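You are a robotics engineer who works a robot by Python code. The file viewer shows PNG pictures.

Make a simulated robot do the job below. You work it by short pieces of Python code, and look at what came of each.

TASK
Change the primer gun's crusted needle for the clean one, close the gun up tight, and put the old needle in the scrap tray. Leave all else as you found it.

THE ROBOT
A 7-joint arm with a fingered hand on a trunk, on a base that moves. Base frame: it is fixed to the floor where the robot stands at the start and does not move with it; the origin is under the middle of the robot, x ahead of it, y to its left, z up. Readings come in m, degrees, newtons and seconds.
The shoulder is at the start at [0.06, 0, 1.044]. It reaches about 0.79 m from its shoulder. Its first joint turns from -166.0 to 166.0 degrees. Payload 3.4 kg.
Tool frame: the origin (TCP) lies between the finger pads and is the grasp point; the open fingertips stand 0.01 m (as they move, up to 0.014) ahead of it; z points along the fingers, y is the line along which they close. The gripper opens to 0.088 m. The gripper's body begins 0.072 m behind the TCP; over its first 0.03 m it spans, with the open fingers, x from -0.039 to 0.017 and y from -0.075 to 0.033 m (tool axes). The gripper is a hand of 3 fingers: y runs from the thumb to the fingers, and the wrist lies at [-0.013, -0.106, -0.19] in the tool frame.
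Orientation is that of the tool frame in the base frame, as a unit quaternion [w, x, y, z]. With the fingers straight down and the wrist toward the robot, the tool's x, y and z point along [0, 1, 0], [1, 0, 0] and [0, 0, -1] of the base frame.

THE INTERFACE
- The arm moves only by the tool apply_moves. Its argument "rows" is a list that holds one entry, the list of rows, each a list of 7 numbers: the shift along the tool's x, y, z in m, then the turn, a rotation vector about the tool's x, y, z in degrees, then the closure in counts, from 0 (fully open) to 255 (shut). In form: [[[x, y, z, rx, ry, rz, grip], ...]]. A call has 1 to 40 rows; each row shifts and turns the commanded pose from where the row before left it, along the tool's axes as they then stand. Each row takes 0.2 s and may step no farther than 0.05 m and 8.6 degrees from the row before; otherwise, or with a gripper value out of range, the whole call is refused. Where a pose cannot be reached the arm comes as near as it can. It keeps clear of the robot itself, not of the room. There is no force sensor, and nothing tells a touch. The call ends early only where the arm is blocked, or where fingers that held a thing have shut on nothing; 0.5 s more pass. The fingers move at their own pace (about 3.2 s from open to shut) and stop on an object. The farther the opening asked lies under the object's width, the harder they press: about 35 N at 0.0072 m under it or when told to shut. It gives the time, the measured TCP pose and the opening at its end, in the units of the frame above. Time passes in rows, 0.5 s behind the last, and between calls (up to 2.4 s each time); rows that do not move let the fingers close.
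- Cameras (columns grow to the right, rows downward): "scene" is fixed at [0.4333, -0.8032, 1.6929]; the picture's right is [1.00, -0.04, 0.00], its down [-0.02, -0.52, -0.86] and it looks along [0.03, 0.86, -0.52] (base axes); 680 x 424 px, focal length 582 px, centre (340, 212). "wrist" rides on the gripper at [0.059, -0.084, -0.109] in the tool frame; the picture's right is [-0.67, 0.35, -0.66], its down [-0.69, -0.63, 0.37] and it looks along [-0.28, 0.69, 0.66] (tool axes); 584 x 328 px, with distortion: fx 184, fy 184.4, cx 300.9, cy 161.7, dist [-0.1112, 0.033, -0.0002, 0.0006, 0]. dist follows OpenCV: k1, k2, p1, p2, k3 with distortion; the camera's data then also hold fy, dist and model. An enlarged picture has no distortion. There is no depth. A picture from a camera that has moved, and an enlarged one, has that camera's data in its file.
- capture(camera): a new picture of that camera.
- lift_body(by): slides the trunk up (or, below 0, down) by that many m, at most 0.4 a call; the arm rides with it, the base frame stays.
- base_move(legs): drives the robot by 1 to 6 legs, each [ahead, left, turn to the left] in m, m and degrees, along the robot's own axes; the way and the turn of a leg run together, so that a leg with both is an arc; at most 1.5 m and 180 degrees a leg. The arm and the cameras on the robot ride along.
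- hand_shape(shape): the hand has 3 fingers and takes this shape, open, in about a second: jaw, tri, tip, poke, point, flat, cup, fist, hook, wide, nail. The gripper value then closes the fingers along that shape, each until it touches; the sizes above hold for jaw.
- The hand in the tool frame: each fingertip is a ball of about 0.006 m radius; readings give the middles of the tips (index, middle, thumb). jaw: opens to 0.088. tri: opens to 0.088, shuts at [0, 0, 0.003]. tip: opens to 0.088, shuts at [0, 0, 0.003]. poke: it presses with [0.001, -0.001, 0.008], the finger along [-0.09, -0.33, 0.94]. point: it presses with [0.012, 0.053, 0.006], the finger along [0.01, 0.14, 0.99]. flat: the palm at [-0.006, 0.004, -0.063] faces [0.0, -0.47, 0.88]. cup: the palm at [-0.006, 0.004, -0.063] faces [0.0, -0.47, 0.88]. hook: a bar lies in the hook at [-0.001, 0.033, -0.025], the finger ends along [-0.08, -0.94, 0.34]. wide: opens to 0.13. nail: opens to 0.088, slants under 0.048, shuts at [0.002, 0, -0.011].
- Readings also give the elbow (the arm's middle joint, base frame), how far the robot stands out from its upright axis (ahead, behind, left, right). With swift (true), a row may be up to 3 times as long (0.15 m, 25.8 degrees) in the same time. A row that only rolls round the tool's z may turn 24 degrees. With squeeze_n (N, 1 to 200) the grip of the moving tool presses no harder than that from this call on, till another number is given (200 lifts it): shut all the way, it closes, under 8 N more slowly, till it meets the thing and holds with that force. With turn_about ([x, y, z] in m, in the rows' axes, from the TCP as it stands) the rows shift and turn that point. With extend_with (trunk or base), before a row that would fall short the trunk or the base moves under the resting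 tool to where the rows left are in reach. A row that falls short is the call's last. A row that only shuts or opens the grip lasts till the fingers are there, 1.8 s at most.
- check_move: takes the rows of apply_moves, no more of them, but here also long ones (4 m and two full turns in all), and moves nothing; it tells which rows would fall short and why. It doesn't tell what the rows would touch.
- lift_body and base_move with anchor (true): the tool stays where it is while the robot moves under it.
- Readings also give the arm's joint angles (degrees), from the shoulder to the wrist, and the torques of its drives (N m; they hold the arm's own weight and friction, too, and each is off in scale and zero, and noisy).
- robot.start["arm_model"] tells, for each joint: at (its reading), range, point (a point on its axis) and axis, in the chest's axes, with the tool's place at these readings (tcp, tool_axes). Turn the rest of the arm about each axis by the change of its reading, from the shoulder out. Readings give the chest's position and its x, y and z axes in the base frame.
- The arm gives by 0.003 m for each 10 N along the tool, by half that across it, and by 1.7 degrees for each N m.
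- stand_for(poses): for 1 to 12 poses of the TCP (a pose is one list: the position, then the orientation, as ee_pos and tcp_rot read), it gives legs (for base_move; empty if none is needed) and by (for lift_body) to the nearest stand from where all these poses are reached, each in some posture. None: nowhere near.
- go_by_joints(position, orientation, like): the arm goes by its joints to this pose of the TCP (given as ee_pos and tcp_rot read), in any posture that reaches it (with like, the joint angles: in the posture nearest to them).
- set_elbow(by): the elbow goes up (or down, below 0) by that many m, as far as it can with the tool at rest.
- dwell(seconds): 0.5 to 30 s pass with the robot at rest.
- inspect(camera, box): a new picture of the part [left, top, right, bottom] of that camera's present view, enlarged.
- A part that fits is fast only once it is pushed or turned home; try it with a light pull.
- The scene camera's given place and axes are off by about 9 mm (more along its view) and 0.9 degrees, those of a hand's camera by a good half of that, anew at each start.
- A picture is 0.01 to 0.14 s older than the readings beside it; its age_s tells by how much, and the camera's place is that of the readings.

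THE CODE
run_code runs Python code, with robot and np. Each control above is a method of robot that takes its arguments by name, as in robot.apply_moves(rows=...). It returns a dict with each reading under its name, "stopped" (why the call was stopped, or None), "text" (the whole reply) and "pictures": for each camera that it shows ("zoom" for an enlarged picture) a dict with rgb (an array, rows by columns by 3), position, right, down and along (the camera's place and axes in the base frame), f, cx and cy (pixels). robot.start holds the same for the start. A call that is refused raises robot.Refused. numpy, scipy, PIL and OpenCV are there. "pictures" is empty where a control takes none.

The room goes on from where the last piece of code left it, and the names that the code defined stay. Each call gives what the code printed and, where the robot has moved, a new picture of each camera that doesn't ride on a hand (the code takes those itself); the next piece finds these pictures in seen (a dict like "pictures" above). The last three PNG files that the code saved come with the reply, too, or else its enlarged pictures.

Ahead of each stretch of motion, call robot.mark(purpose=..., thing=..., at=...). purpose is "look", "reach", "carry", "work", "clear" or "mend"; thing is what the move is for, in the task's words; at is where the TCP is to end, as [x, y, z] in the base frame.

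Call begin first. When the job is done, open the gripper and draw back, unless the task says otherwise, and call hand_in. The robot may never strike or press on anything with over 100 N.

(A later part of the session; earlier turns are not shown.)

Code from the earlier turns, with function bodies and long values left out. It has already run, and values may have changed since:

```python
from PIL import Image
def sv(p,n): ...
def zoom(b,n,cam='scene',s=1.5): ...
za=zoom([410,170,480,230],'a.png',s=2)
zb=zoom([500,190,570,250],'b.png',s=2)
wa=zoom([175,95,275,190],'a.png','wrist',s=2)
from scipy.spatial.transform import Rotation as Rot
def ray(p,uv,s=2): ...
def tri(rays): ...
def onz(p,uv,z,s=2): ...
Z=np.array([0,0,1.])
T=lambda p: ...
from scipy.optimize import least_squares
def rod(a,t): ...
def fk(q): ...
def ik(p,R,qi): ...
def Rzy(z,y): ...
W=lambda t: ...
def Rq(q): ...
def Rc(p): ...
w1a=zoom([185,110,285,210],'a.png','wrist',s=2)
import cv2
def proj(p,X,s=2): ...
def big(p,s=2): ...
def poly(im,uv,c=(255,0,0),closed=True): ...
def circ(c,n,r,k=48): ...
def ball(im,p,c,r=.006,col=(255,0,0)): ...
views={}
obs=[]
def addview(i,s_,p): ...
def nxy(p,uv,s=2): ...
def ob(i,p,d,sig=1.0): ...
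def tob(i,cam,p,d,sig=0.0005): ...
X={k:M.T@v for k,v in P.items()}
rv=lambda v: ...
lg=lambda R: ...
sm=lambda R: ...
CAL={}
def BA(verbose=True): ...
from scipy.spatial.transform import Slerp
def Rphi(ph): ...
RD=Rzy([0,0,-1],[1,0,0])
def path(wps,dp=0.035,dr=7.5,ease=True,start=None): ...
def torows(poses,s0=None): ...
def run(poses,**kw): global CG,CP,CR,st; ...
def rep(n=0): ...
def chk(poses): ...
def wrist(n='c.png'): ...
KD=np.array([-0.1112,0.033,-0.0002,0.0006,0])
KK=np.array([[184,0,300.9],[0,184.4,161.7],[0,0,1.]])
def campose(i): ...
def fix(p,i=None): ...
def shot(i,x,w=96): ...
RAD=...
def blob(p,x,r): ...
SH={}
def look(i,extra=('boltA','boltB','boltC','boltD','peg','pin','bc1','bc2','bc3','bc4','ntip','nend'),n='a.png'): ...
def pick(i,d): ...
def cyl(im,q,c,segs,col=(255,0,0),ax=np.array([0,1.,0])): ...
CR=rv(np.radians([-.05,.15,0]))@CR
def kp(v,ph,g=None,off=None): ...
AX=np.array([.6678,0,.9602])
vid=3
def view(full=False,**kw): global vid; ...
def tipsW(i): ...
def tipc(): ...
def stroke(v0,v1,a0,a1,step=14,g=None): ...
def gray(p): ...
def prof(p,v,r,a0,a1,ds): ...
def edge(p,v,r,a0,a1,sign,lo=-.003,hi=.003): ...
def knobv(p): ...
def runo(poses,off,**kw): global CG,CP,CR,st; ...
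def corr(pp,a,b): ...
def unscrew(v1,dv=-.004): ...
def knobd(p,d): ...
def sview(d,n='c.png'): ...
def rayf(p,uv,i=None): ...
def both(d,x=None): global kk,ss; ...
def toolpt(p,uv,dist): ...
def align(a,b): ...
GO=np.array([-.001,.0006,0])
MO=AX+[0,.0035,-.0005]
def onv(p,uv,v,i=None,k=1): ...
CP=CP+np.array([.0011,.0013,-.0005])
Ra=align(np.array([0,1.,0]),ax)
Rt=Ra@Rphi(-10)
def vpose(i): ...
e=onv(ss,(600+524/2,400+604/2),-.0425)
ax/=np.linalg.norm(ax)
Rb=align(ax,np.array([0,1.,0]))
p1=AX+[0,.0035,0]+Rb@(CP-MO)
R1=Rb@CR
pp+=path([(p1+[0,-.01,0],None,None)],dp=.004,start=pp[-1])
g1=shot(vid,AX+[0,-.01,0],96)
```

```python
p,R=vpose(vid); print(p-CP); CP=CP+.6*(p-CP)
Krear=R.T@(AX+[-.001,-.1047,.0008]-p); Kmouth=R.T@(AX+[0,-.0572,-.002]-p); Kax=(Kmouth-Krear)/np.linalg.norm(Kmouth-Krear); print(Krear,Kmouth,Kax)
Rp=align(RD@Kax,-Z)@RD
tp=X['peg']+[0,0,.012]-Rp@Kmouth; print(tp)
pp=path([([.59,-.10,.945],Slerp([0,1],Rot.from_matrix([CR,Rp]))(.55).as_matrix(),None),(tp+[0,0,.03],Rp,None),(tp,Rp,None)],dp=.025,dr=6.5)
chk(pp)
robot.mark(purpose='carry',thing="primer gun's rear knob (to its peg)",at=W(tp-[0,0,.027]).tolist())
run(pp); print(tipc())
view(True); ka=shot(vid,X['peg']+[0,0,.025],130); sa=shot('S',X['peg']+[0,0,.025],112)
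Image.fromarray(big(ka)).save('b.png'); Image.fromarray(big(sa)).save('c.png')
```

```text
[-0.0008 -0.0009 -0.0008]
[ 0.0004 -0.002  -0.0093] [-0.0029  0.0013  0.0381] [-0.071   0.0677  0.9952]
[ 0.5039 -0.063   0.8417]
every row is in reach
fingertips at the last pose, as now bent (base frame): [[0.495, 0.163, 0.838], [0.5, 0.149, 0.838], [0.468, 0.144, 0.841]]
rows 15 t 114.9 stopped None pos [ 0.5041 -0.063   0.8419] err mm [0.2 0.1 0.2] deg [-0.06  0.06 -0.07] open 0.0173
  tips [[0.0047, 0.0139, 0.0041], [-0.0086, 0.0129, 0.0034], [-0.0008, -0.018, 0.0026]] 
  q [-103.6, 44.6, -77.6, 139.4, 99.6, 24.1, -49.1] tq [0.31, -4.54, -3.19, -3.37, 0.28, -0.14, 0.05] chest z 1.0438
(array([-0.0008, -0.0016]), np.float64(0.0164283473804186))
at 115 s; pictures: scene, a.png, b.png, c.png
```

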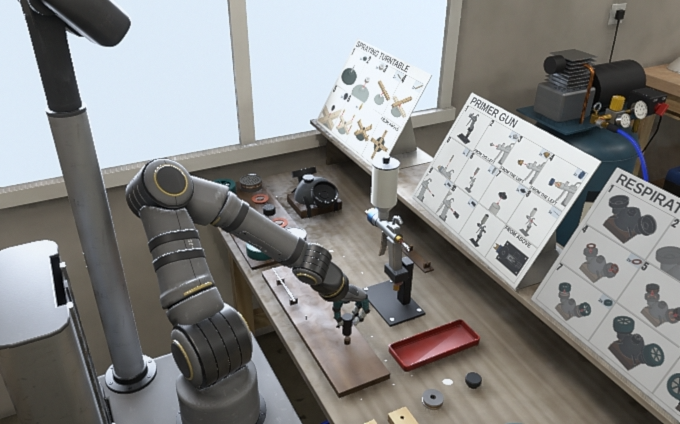

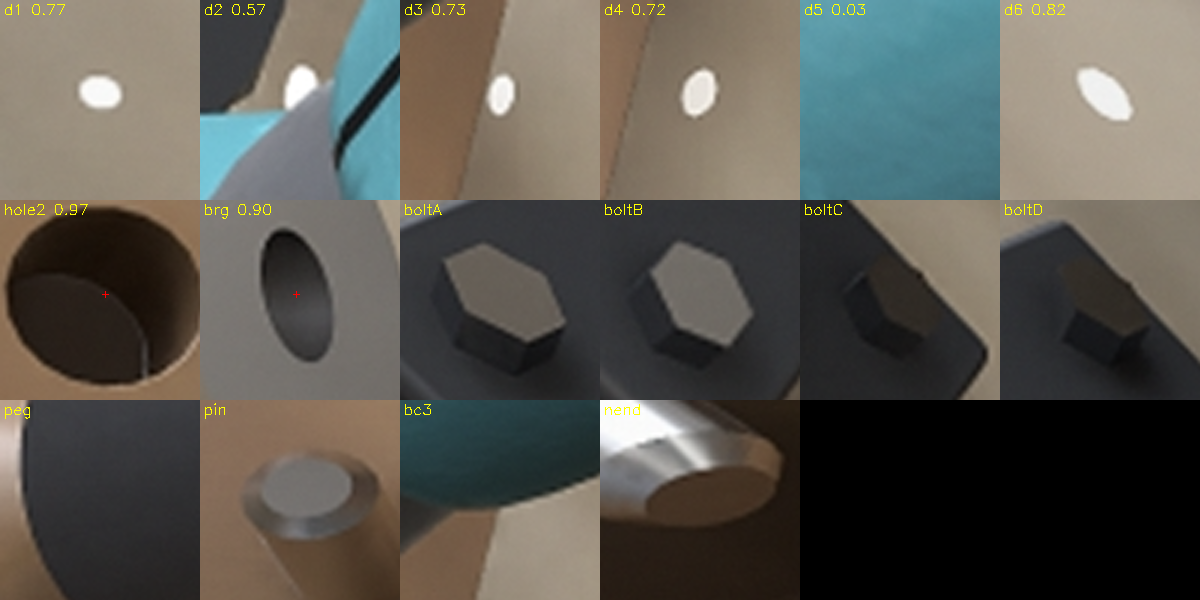

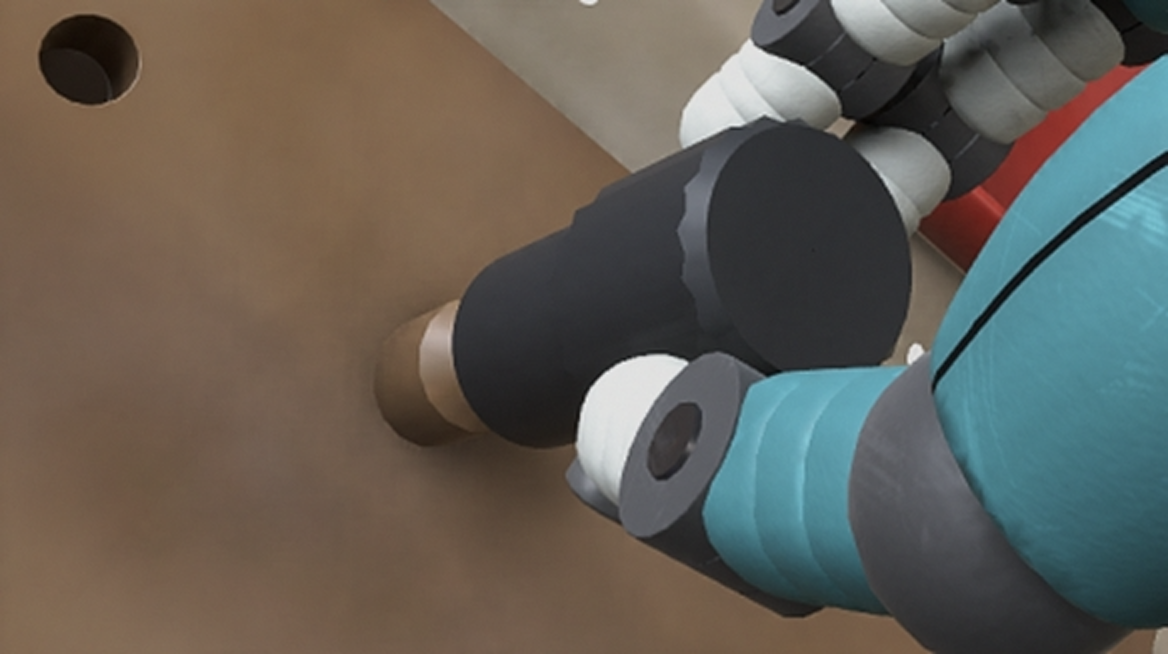

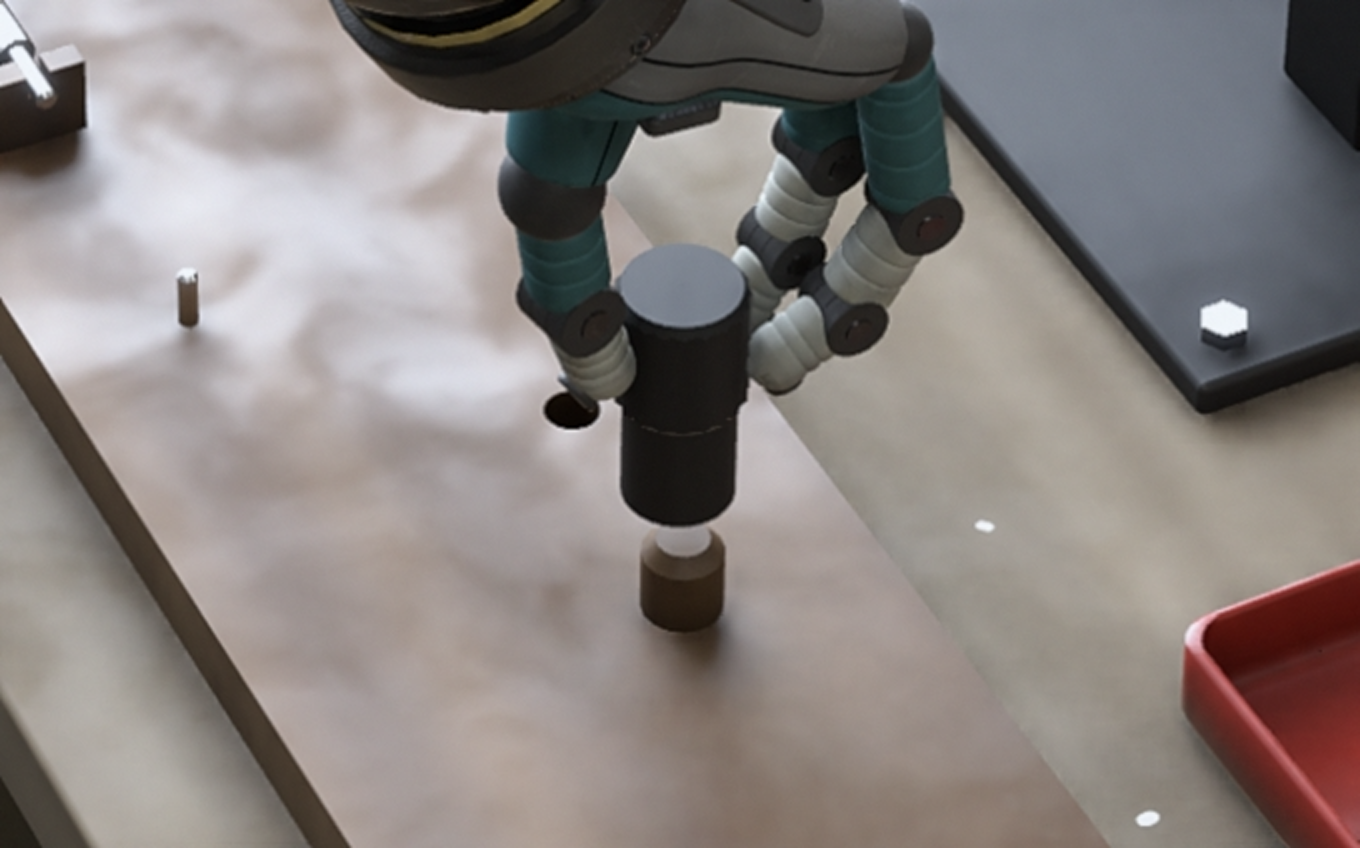

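```python
pick(vid,{'d1':(100,92),'d3':(501,95),'d4':(699,93),'d6':(1104,94),'boltA':(504,292),'boltB':(702,294),'pin':(306,487),'nend':(709,496)})
BA()
for k in ('knob','peg','pin','lid','ntip','nend','boltA','boltB','bc1','bc4'): print(k,X[k],CAL['sd'][k])
m,r1=tri([rayf(sa,(678,486)),rayf(ka,(537,351))]); e,r2=tri([rayf(sa,(683,286)),rayf(ka,(810,250))]); print(m-X['peg'],e-X['peg'],r1,r2)
p,R=vpose(vid); print('err',p-CP,np.degrees(lg(R@CR.T)),R.T@(e-p),R.T@(m-p))
```

```text
cost 69.06332392364268 326 scene [-0.0103  0.     -0.006  -0.0011 -0.0106  0.0005] hand [ 0.0003  0.0043  0.0017 -0.0043 -0.0064  0.0039] sd [0.0003 0.0004 0.0004 0.0011 0.0011 0.0014]
tips [ 0.7  1.1  0.2 -1.3 -0.6 -1.5  0.1  1.3 -0.7 -1.9  0.7  0.6  0.9  0.6
 -1.6 -0.7]
knob [ 0.6679 -0.0377  0.9603] [0.0004 0.0005 0.0005]
peg [ 0.5027 -0.0633  0.7916] [0.0005 0.0005 0.0006]
pin [0.4533 0.0474 0.787 ] [0.0004 0.0005 0.0006]
lid [0.6681 0.0819 1.1348] [0.0006 0.0006 0.0006]
ntip [0.4484 0.2508 0.7899] [0.0005 0.0006 0.0006]
nend [0.448  0.1033 0.7895] [0.0004 0.0005 0.0006]
boltA [0.6355 0.0898 0.7717] [0.0005 0.0005 0.0006]
boltB [ 0.6352 -0.0365  0.7717] [0.0004 0.0004 0.0005]
bc1 [0.4234 0.2665 0.7755] [0.0005 0.0007 0.0006]
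bc4 [ 0.4231 -0.1833  0.7755] [0.0006 0.0006 0.0006]
[-0.0013  0.0001  0.0127] [-0.0012 -0.0005  0.0606] [np.float64(0.00033193599281247204), np.float64(0.00033193599281225233)] [np.float64(5.796381784493943e-05), np.float64(5.796381784465565e-05)]
err [-0.0009 -0.0008  0.0003] [-0.109   0.032  -0.1175] [ 0.0007 -0.0021 -0.01  ] [-0.002   0.001   0.0377]
at 115 s; pictures: none, as the robot has not moved
```

```python
CP=p.copy()
run(path([(CP+[.0012,0,-.008],None,None),(CP+[.0012,0,-.0285],None,None)],dp=.006)); print(tipc())
sa2=shot('S',X['peg']+[0,0,.025],112); im=big(sa2); 
KS=[(0,.0105),(.0245,.0122),(.048,.0105)]
cyl(im,fix(sa2),np.r_[X['peg'][:2],.7755],KS,ax=Z); Image.fromarray(im).save('c.png')
sg2=shot('S',AX+[0,-.01,0],80); Image.fromarray(big(sg2)).save('b.png')
```

```text
rows 6 t 117.1 stopped None pos [ 0.5063 -0.0634  0.8141] err mm [2.2 0.4 0.6] deg [-0.07  0.06 -0.16] open 0.0173
  tips [[0.0047, 0.0139, 0.0041], [-0.0086, 0.0129, 0.0034], [-0.0008, -0.018, 0.0026]] 
  q [-99.0, 50.6, -71.1, 138.5, 112.5, 26.6, -57.0] tq [-0.49, -6.17, -4.04, -2.38, 0.25, -0.11, 0.04] chest z 1.0438
(array([-0.0008, -0.0016]), np.float64(0.0164283473804186))
at 117 s; pictures: scene, c.png, b.png
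```

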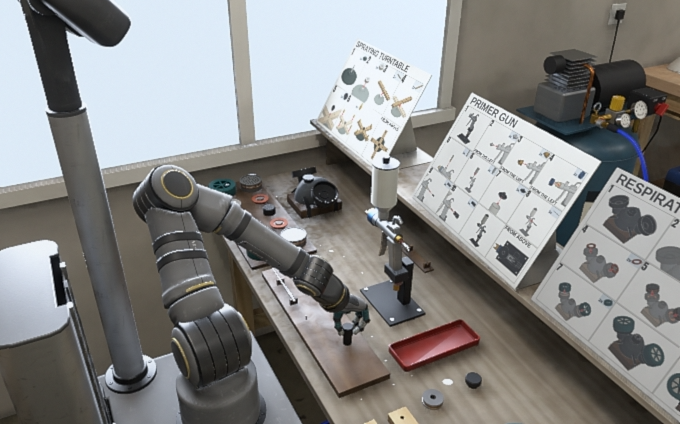

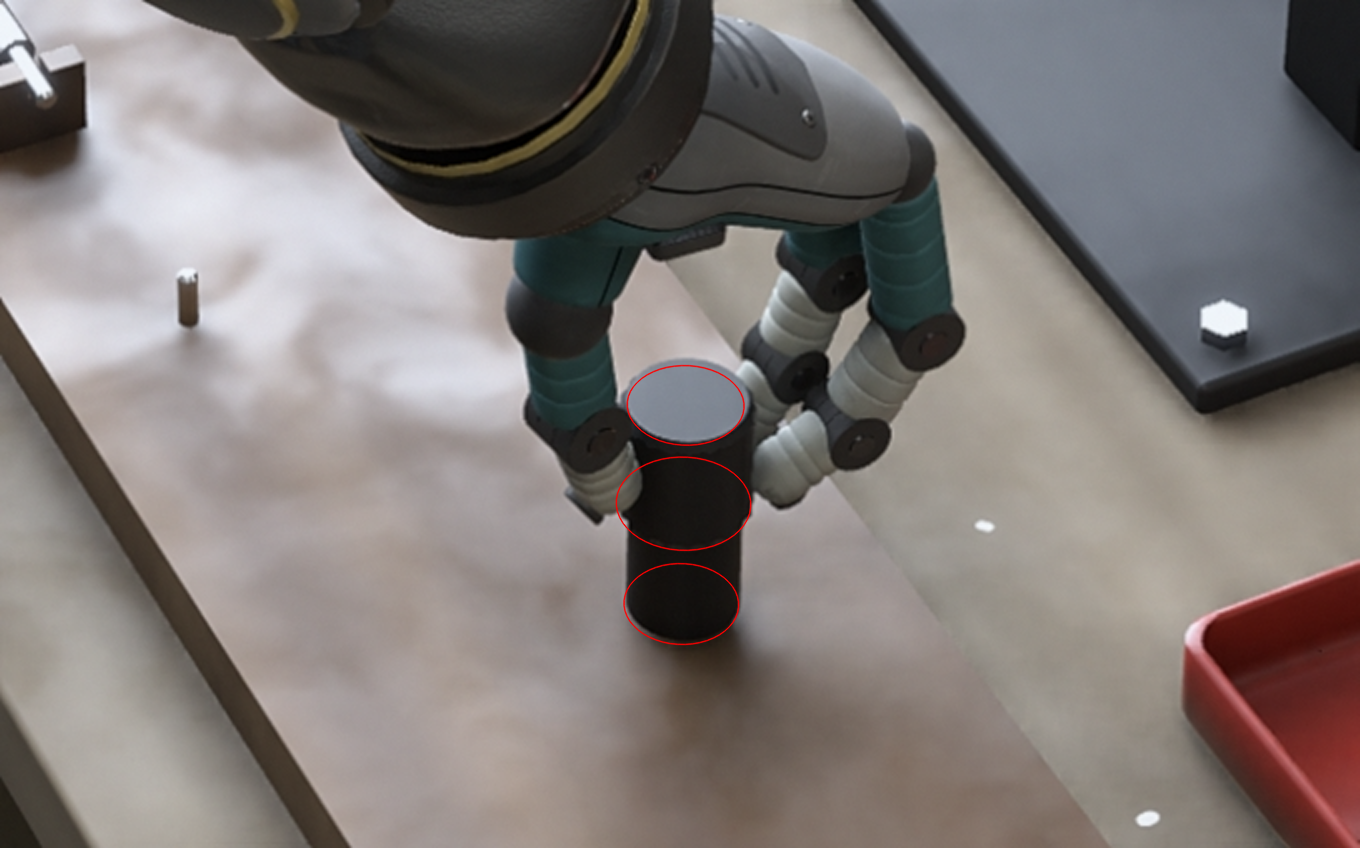

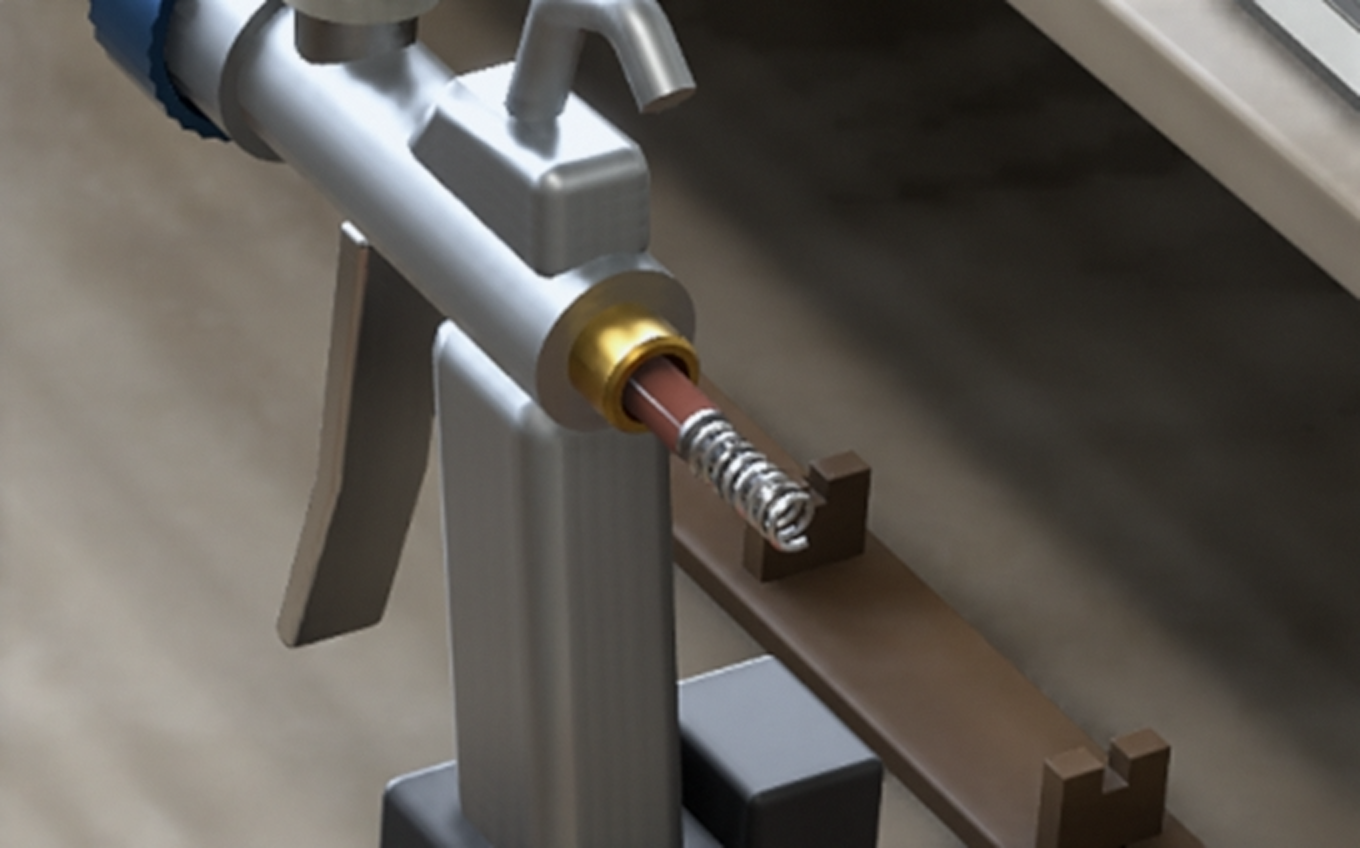

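```python
def onaxis(p,uv,i=None,o2=None,d2=np.array([0,1.,0])):
    x,r_=tri([rayf(p,uv,i),(AX if o2 is None else o2,d2)]); return x,2*r_[0]
for n,uv in [('boss',(657,388)),('collar end',(706,435)),('spring end',(792,521))]: print(n,*onaxis(sg2,uv))
for n,uv in [('boss',(558,333)),('collar end',(618,320)),('spring end',(732,290))]: print(n,*onaxis(g1,uv))
X['boss']=onaxis(sg2,(657,388))[0]; X['hook']=onv(sg2,(668,99),AX[0],k=0); print(X['hook'])
ob('S',sg2,{'boss':(657,388),'hook':(668,99)},2)
robot.mark(purpose='clear',thing="primer gun's rear knob",at=W(CP+[0,0,.04]).tolist())
CP=CP+[.0008,0,.0005]
pp=[(CP+[0,0,-.0005],CR,255),(CP+[0,0,-.0005],CR,150),(CP+[0,0,.01],CR,150),(CP+[0,0,.035],CR,150)]
run(pp)
GO=np.array([-.0015,0,0])
robot.mark(purpose='reach',thing="needle's spring",at=W(kp(-.03,0)[0]).tolist())
pp=path([([.56,-.085,.93],Slerp([0,1],Rot.from_matrix([CR,Rphi(0)]))(.4).as_matrix(),170),kp(-.062,0,190)],dp=.03); pp+=path([kp(-.047,0,190)],dp=.008,start=pp[-1])
run(pp); EX=('boltB','boltC','boltD','lid','hook','boss')
view(True,extra=EX); kk=shot(vid,AX+[0,-.02,0],110); Image.fromarray(big(kk)).save('b.png')
```

```text
boss [0.6679 0.0007 0.9603] 0.00036320191226818114
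collar end [ 0.6679 -0.0116  0.9603] 0.00029976232514288887
spring end [ 0.6677 -0.0332  0.9602] 0.00014089524866682366
boss [0.6678 0.0009 0.9603] 0.00012816234437321134
collar end [ 0.6677 -0.0127  0.9601] 0.0003436971998396914
spring end [ 0.6676 -0.0356  0.9599] 0.0006885262457739946
[0.6678 0.0028 1.0045]
rows 4 t 119.6 stopped None pos [ 0.506  -0.0655  0.8493] err mm [ 1.  -1.7  0.3] deg [-0.07  0.06 -0.16] open 0.0346
  tips [[0.005, 0.0242, 0.0031], [-0.0085, 0.0242, 0.0028], [-0.0002, -0.025, 0.0029]] 
  q [-103.9, 42.5, -78.8, 139.3, 96.0, 23.0, -47.3] tq [-0.34, -5.58, -3.62, -3.39, 0.19, -0.25, 0.06] chest z 1.0438
rows 14 t 122.9 stopped None pos [ 0.6693 -0.0468  0.9616] err mm [ 1.5  0.2 -0.1] deg [ 0.09 -0.14 -0.  ] open 0.0236
  tips [[0.0055, 0.0172, 0.0037], [-0.0093, 0.0169, 0.0027], [-0.0001, -0.0174, 0.0021]] 
  q [-28.7, 51.8, -35.7, 107.7, 139.0, 90.5, -52.9] tq [-0.63, -10.48, -2.29, -3.69, 0.5, 0.52, 0.0] chest z 1.0433
at 123 s; pictures: scene, w.png, a.png, b.png
```

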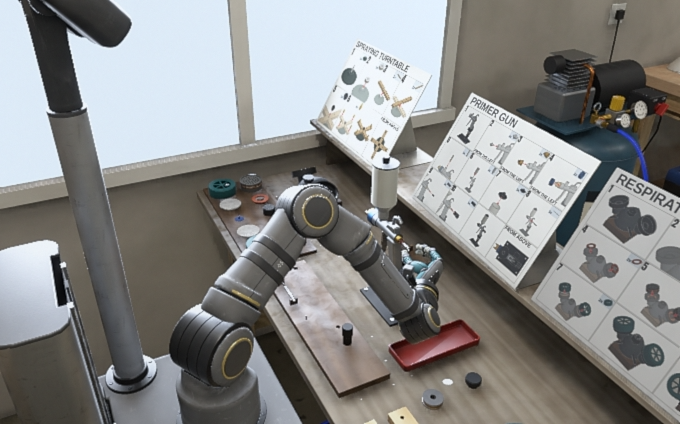

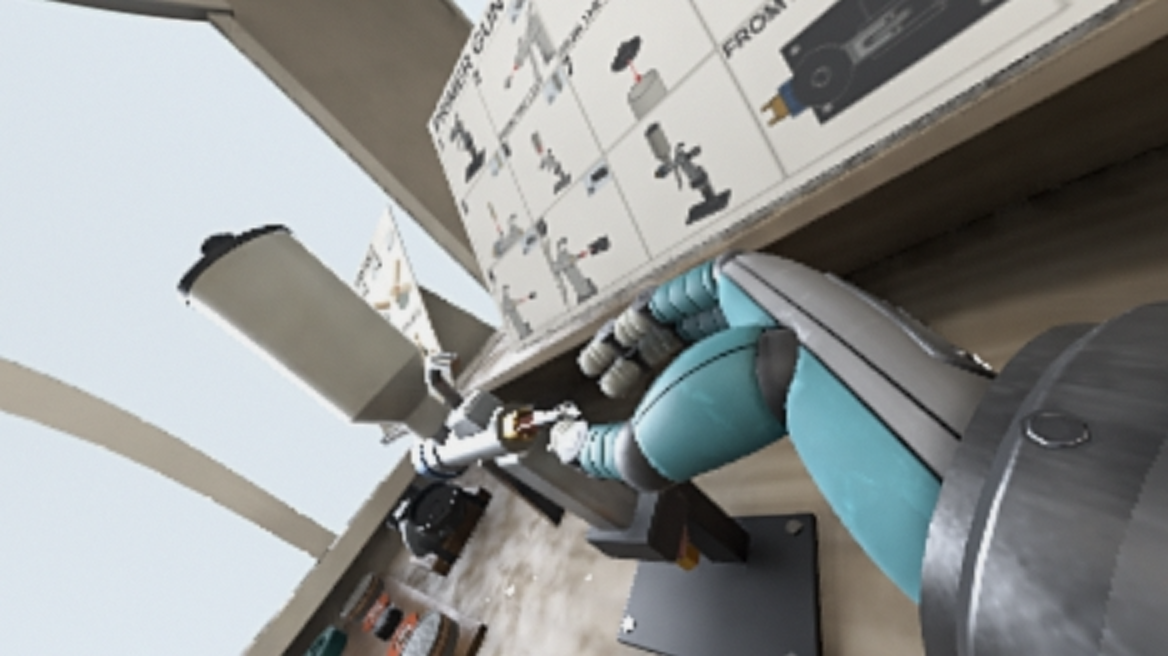

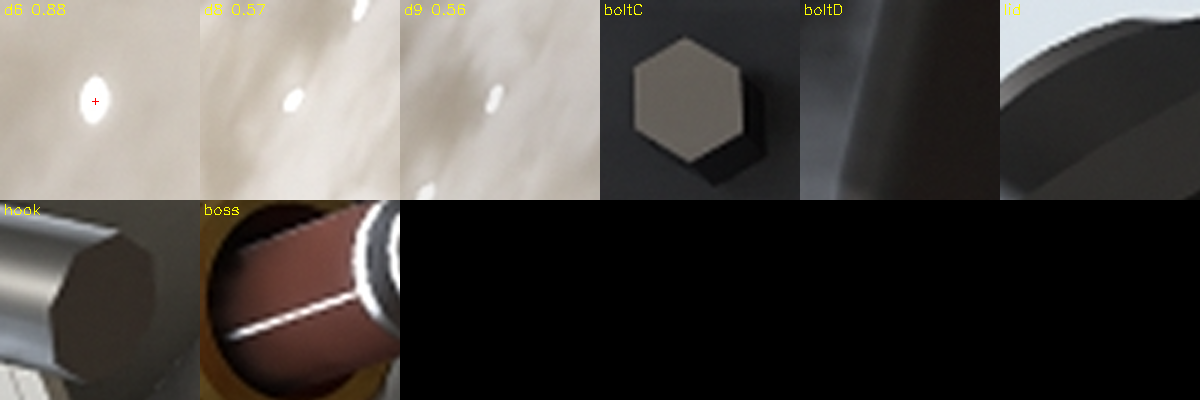

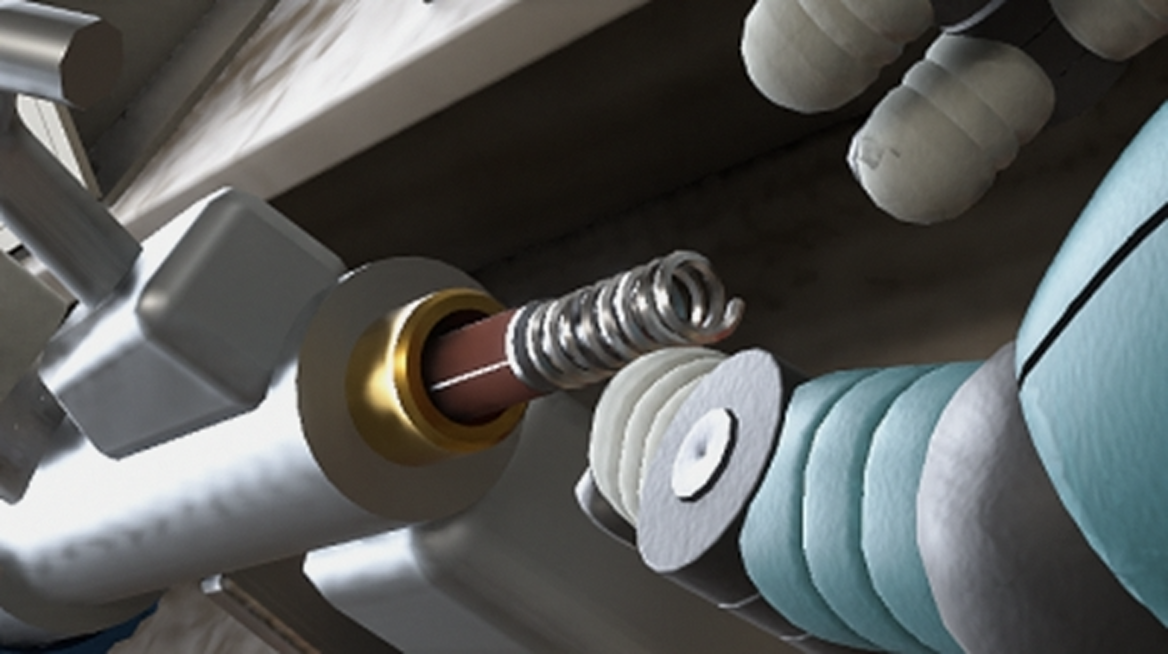

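```python
def rayw(i,uv):
    xy=cv2.undistortPoints(np.array([[[(uv[0]+.5)/2-.5,(uv[1]+.5)/2-.5]]]),KK,KD).ravel(); c,R=campose(i); d=R@np.r_[xy,1]; return c,d/np.linalg.norm(d)
pick(vid,{'d8':(293,100),'d9':(494,98),'boltC':(688,100),'hook':(104,306)}); ob(vid,kk,{'boss':(471,368)},2)
X['j1']=tri([rayf(za,(1152,457),'S'),rayw(vid,(606,157))])[0]; X['j2']=tri([rayf(zb,(273,480),'S'),rayw(vid,(716,52))])[0]
ob('S',za,{'j1':(1152,457)},2); ob('S',zb,{'j2':(273,480)},2); print(X['j1'],X['j2'])
R0=RAD; RAD={}; look(vid,extra=('j1','j2','boltA')); RAD=R0
```

```text
[ 0.8562 -0.0243  1.0264] [ 0.8519 -0.1239  1.0263]
at 123 s; pictures: a.png
```

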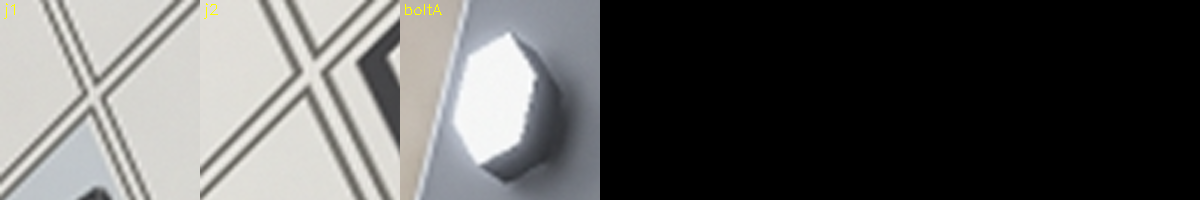

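```python
pick(vid,{'j1':(94,95),'j2':(311,73),'boltA':(495,100)})
ob(0,wa,{'j1':(885,64),'j2':(1029,163)},1.5); ob(1,w1a,{'j1':(938,192)},1.5)
BA()
for k in ('knob','boss','hook','j1','j2','lid'): print(k,X[k],CAL['sd'][k])
p,R=vpose(vid); print('err',p-CP,np.degrees(lg(R@CR.T)))
for n,uv in [('boss',(471,368)),('collar end',(548,344)),('spring end',(704,299))]: print(n,*onaxis(kk,uv))
def loc(i,pr=True):
    O=[o for o in obs if o[0]==i]; CAL['v'].pop(i,None); p0,R0_=vpose(i)
    XX=np.array([X[o[1]] for o in O]); xy=np.array([o[2] for o in O]); sg=np.array([o[3] for o in O])*1.3
    def f(x):
        R=rv(x[3:])@R0_; d=(XX-(p0+x[:3]+R@CAL['hp']))@(R@CAL['hR'])
        return np.r_[((d[:,:2]/d[:,2:]-xy)/sg[:,None]).ravel(),x[:3]/.0007,x[3:]/.0016]
    s=least_squares(f,np.zeros(6),x_scale=.001,loss='soft_l1',f_scale=2); CAL['v'][i]=(p0+s.x[:3],rv(s.x[3:])@R0_)
    if pr: print('loc',{o[1]:s.fun[2*n:2*n+2].round(1).tolist() for n,o in enumerate(O)},'sd mm',(np.sqrt(np.diag(np.linalg.inv(s.jac.T@s.jac)))[:3]*1000).round(2),'\n err mm',((CAL['v'][i][0]-CP)*1000).round(2),'deg',np.degrees(lg(CAL['v'][i][1]@CR.T)).round(2))
    return CAL['v'][i]
loc(vid); vkey0=vid
```

```text
cost 73.71963519883322 352 scene [-0.0098 -0.0004 -0.0063 -0.0009 -0.0106  0.001 ] hand [ 0.0005  0.0042  0.0016 -0.0044 -0.0069  0.0036] sd [0.0003 0.0004 0.0004 0.0008 0.0009 0.0011]
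tips [ 0.6  1.   0.2 -1.4 -0.7 -1.6  0.1  1.5 -0.7 -1.7  0.7  0.5  1.   0.8
 -1.6 -0.6]
knob [ 0.668  -0.0375  0.9603] [0.0004 0.0005 0.0004]
boss [0.6678 0.0006 0.9605] [0.0009 0.0015 0.0009]
hook [0.668  0.003  1.0044] [0.0006 0.0009 0.0004]
j1 [ 0.8542 -0.0259  1.0276] [0.0007 0.0005 0.0005]
j2 [ 0.85   -0.1263  1.0274] [0.0007 0.0005 0.0005]
lid [0.6682 0.0822 1.1346] [0.0006 0.0005 0.0006]
err [ 0.0009 -0.0001 -0.0002] [ 0.006  -0.1297 -0.0288]
boss [0.6679 0.001  0.9603] 0.00017278532137989978
collar end [ 0.6678 -0.0118  0.9602] 3.7093706785081035e-05
spring end [ 0.6676 -0.034   0.9599] 0.000676740446311468
loc {'d6': [0.1, -0.1], 'd8': [0.3, -0.0], 'd9': [0.0, 0.5], 'boltC': [0.2, 0.1], 'hook': [-0.1, 0.1], 'boss': [0.1, -0.2], 'j1': [0.0, -0.3], 'j2': [-0.0, 0.0], 'boltA': [-0.4, -0.3]} sd mm [0.11 0.13 0.1 ] 
 err mm [ 0.93 -0.14 -0.2 ] deg [ 0.01 -0.13 -0.03]
at 123 s; pictures: none, as the robot has not moved
```

```python
KEYS={}
for (i,k),(p_,ci) in SH.items():
    if any(o[0]==i and o[1]==k for o in obs): KEYS.setdefault(k,[]).append(p_)
NRM={k:Z for k in X if k[0]=='d' or k[:4] in('bolt','hole') or k[:2]=='bc' or k in('brg','peg','pin')}
def auto(i,skip=(),thr=.85,pr=True):
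    c,R=campose(i); got={}
    for k in KEYS:
        if k in skip or k in('ntip','nend','peg'): continue
        dn=(X[k]-c)/np.linalg.norm(X[k]-c)
        cs=[dn@(X[k]-campose(q['vid'])[0])/np.linalg.norm(X[k]-campose(q['vid'])[0]) for q in KEYS[k]]; j=int(np.argmax(cs))
        if cs[j]<(.6 if k[0]=='d' else .95): continue
        p=shot(i,X[k])
        if p is None: continue
        q=fix(p); kq=fix(KEYS[k][j]); c0=proj(q,X[k],1); n=NRM.get(k,dn)
        h=int(np.clip((.004 if k[0]=='d' else .0075)/np.linalg.norm(X[k]-c)*p['f']*1.2,9,40)); m=16
        ci=np.round(c0).astype(int)
        if not(h<ci[0]<584-h and h<ci[1]<327-h): continue
        yy,xx=np.mgrid[-h:h+1,-h:h+1]; D=q['along']+((xx+c0[0]-q['cx'])/q['f'])[...,None]*q['right']+((yy+c0[1]-q['cy'])/q['f'])[...,None]*q['down']
        uv=proj(kq,c+D*(((X[k]-c)@n)/(D@n))[...,None],1).astype(np.float32)
        t=cv2.remap(gray(kq),uv[...,0],uv[...,1],cv2.INTER_CUBIC,borderMode=cv2.BORDER_REPLICATE)
        g=cv2.getRectSubPix(gray(p),(2*(h+m)+1,)*2,(float(ci[0]),float(ci[1]))); mm=cv2.matchTemplate(g,t,cv2.TM_CCOEFF_NORMED)
        b,a=np.unravel_index(mm.argmax(),mm.shape)
        if mm.max()<thr or min(a,b)==0 or max(a,b)==2*m: continue
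        sub=lambda a,b,c:(a-c)/(2*(a-2*b+c)-1e-9)
        u=ci+np.array([a-m+sub(*mm[b,a-1:a+2]),b-m+sub(*mm[b-1:b+2,a])]); ob(i,p,{k:(u+.5)*2-.5}); got[k]=round(float(mm.max()),2)
    if len(got)<2: print('no loc',got); return vpose(i)
    return loc(i,pr)
AX=np.array([.6679,0,.9603]); CP=vpose(vid)[0].copy(); GO=np.array([-.0015,.001,0])
run(path([kp(-.030,0,200)],dp=.005))
view(); p,R=auto(vid,skip=('boss',)); print(R.T@(AX+[0,-.027,0]-p))
def pair(x,w=100,ws=70):
    global kk,ss
    kk=shot(vid,x,w); ss=shot('S',x,ws); Image.fromarray(big(kk)).save('b.png'); Image.fromarray(big(ss)).save('c.png')
pair(AX+[0,-.02,0])
```

```text
rows 4 t 124.1 stopped None pos [ 0.6663 -0.0312  0.9615] err mm [-0.6 -1.2 -0.3] deg [ 0.11 -0.02 -0.11] open 0.0203
  tips [[0.0047, 0.0147, 0.0035], [-0.0095, 0.0163, 0.0031], [0.0006, -0.0163, 0.002]] 
  q [-31.5, 51.2, -35.9, 108.5, 140.8, 89.0, -53.1] tq [-0.4, -10.33, -2.06, -3.59, 0.57, 0.5, -0.04] chest z 1.0413
loc {'boltC': [-0.4, 0.1], 'd6': [-0.4, 0.6], 'd8': [0.3, 0.6], 'd9': [0.4, -0.5], 'boltA': [0.2, -0.2], 'j1': [0.1, -0.3], 'j2': [-0.2, -0.1]} sd mm [0.21 0.14 0.21] 
 err mm [-0.56 -0.09  0.64] deg [-0.04 -0.07 -0.03]
[-0.0021  0.0016  0.0031]
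at 124 s; pictures: scene, w.png, b.png, c.png
```

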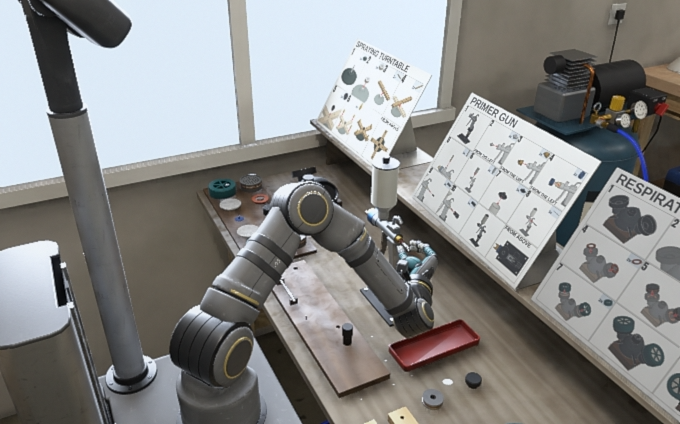

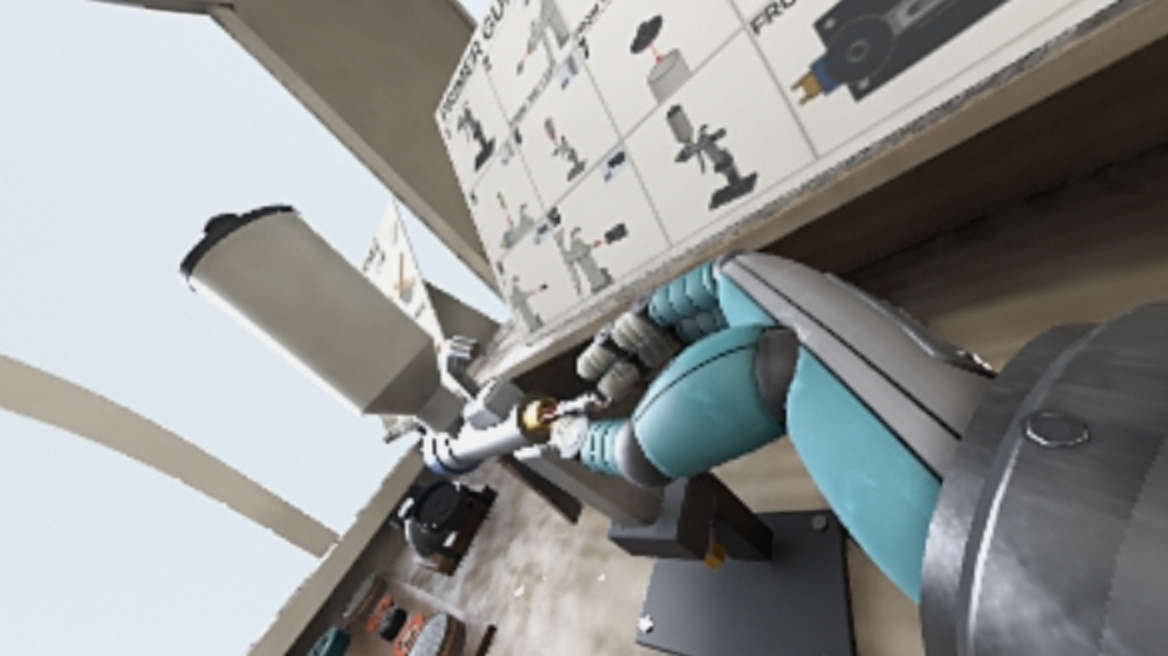

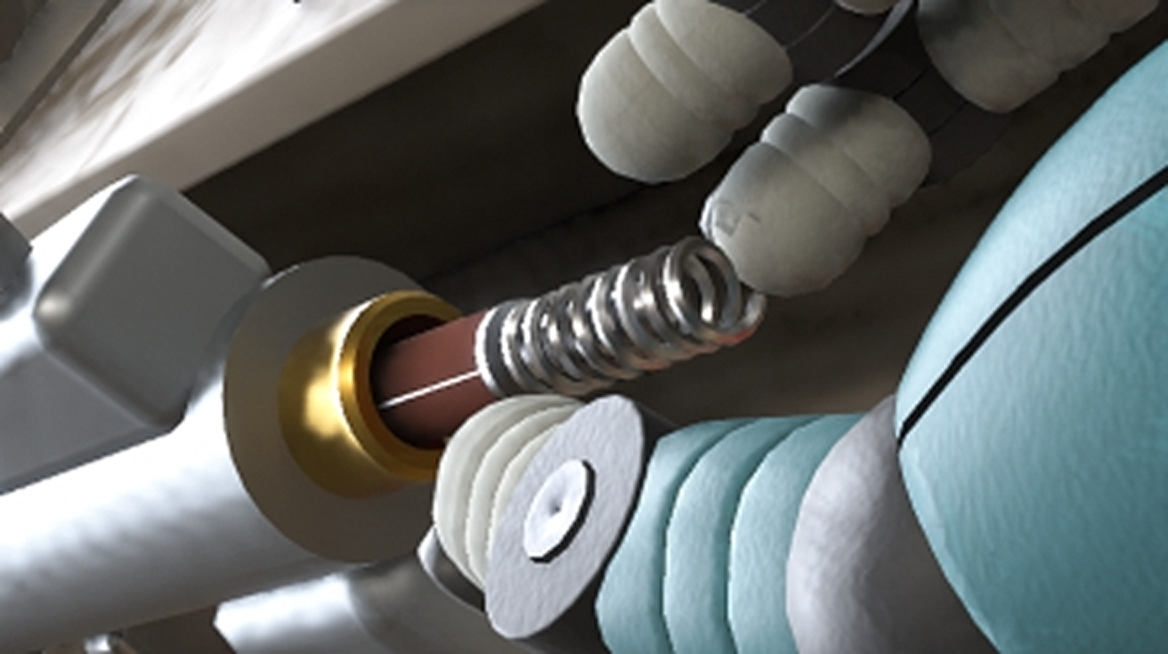

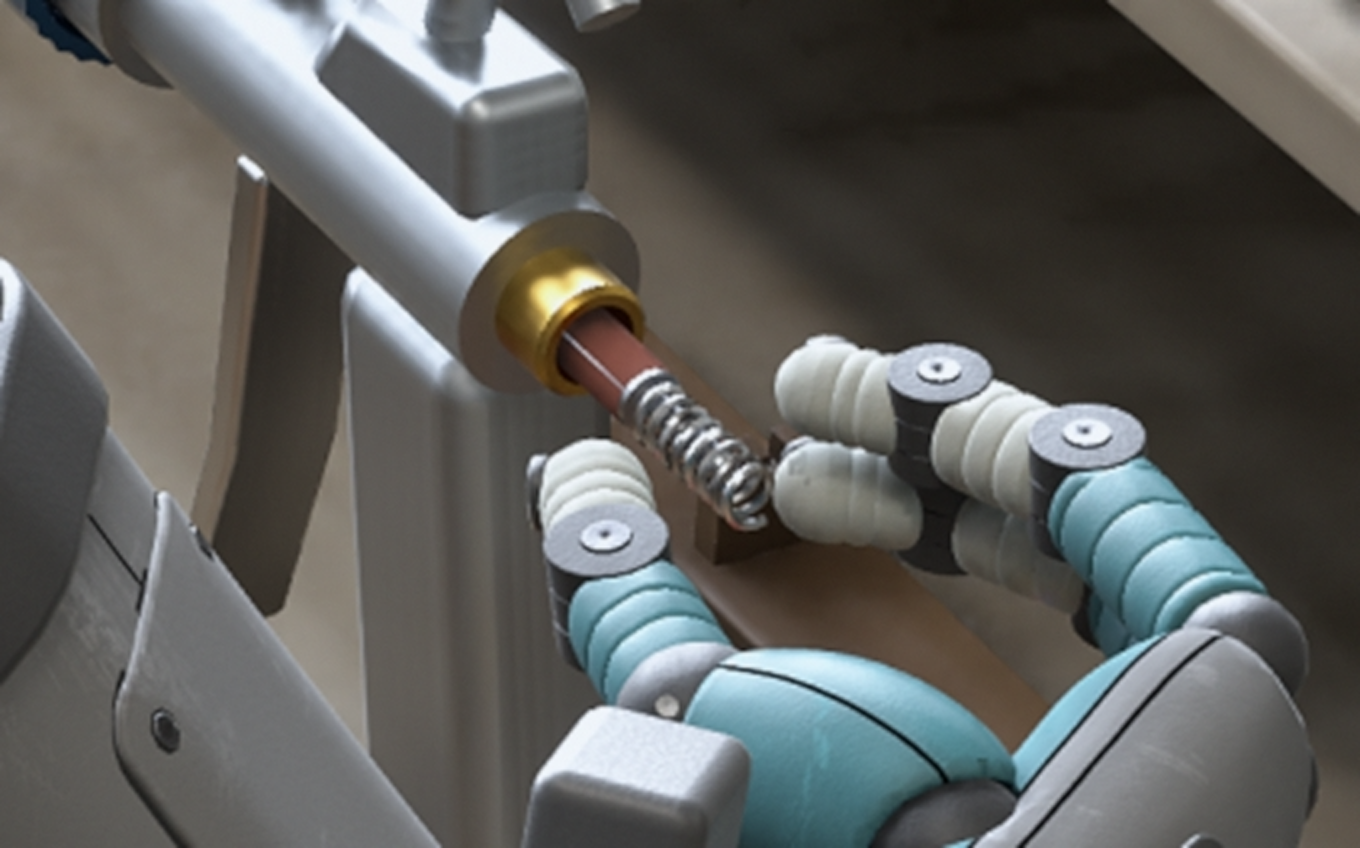

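```python
p1=CP+[.0003,0,-.0005]
run([(p1,CR,215),(p1,CR,248),(p1,CR,248),(p1,CR,248)],squeeze_n=3); print(tipc())
view(); p,R=auto(vid,skip=('boss',)); print(R.T@(AX+[0,-.027,0]-p)); pair(AX+[0,-.02,0])
```

```text
rows 4 t 125.8 stopped None pos [ 0.6672 -0.0303  0.9613] err mm [ 0.  -0.3  0. ] deg [ 0.11 -0.02 -0.11] open 0.0045
  tips [[0.0046, 0.0058, 0.0032], [-0.0088, 0.0066, 0.0036], [0.0009, -0.0069, 0.0009]] 
  q [-31.5, 51.3, -35.7, 108.5, 140.9, 88.9, -53.1] tq [-0.01, -10.03, -2.49, -3.6, 0.5, 0.6, 0.02] chest z 1.0413
(array([-0.0024,  0.001 ]), np.float64(0.008524444100516391))
loc {'boltC': [-0.3, 0.1], 'd6': [0.1, 0.6], 'd8': [0.3, 0.2], 'd9': [0.1, -0.2], 'boltA': [0.2, -0.1], 'j1': [-0.0, -0.3], 'j2': [-0.3, 0.1]} sd mm [0.21 0.14 0.21] 
 err mm [-0.68  0.36  0.3 ] deg [-0.06 -0.07 -0.05]
[-0.0013  0.0014  0.0026]
at 126 s; pictures: scene, w.png, b.png, c.png
```

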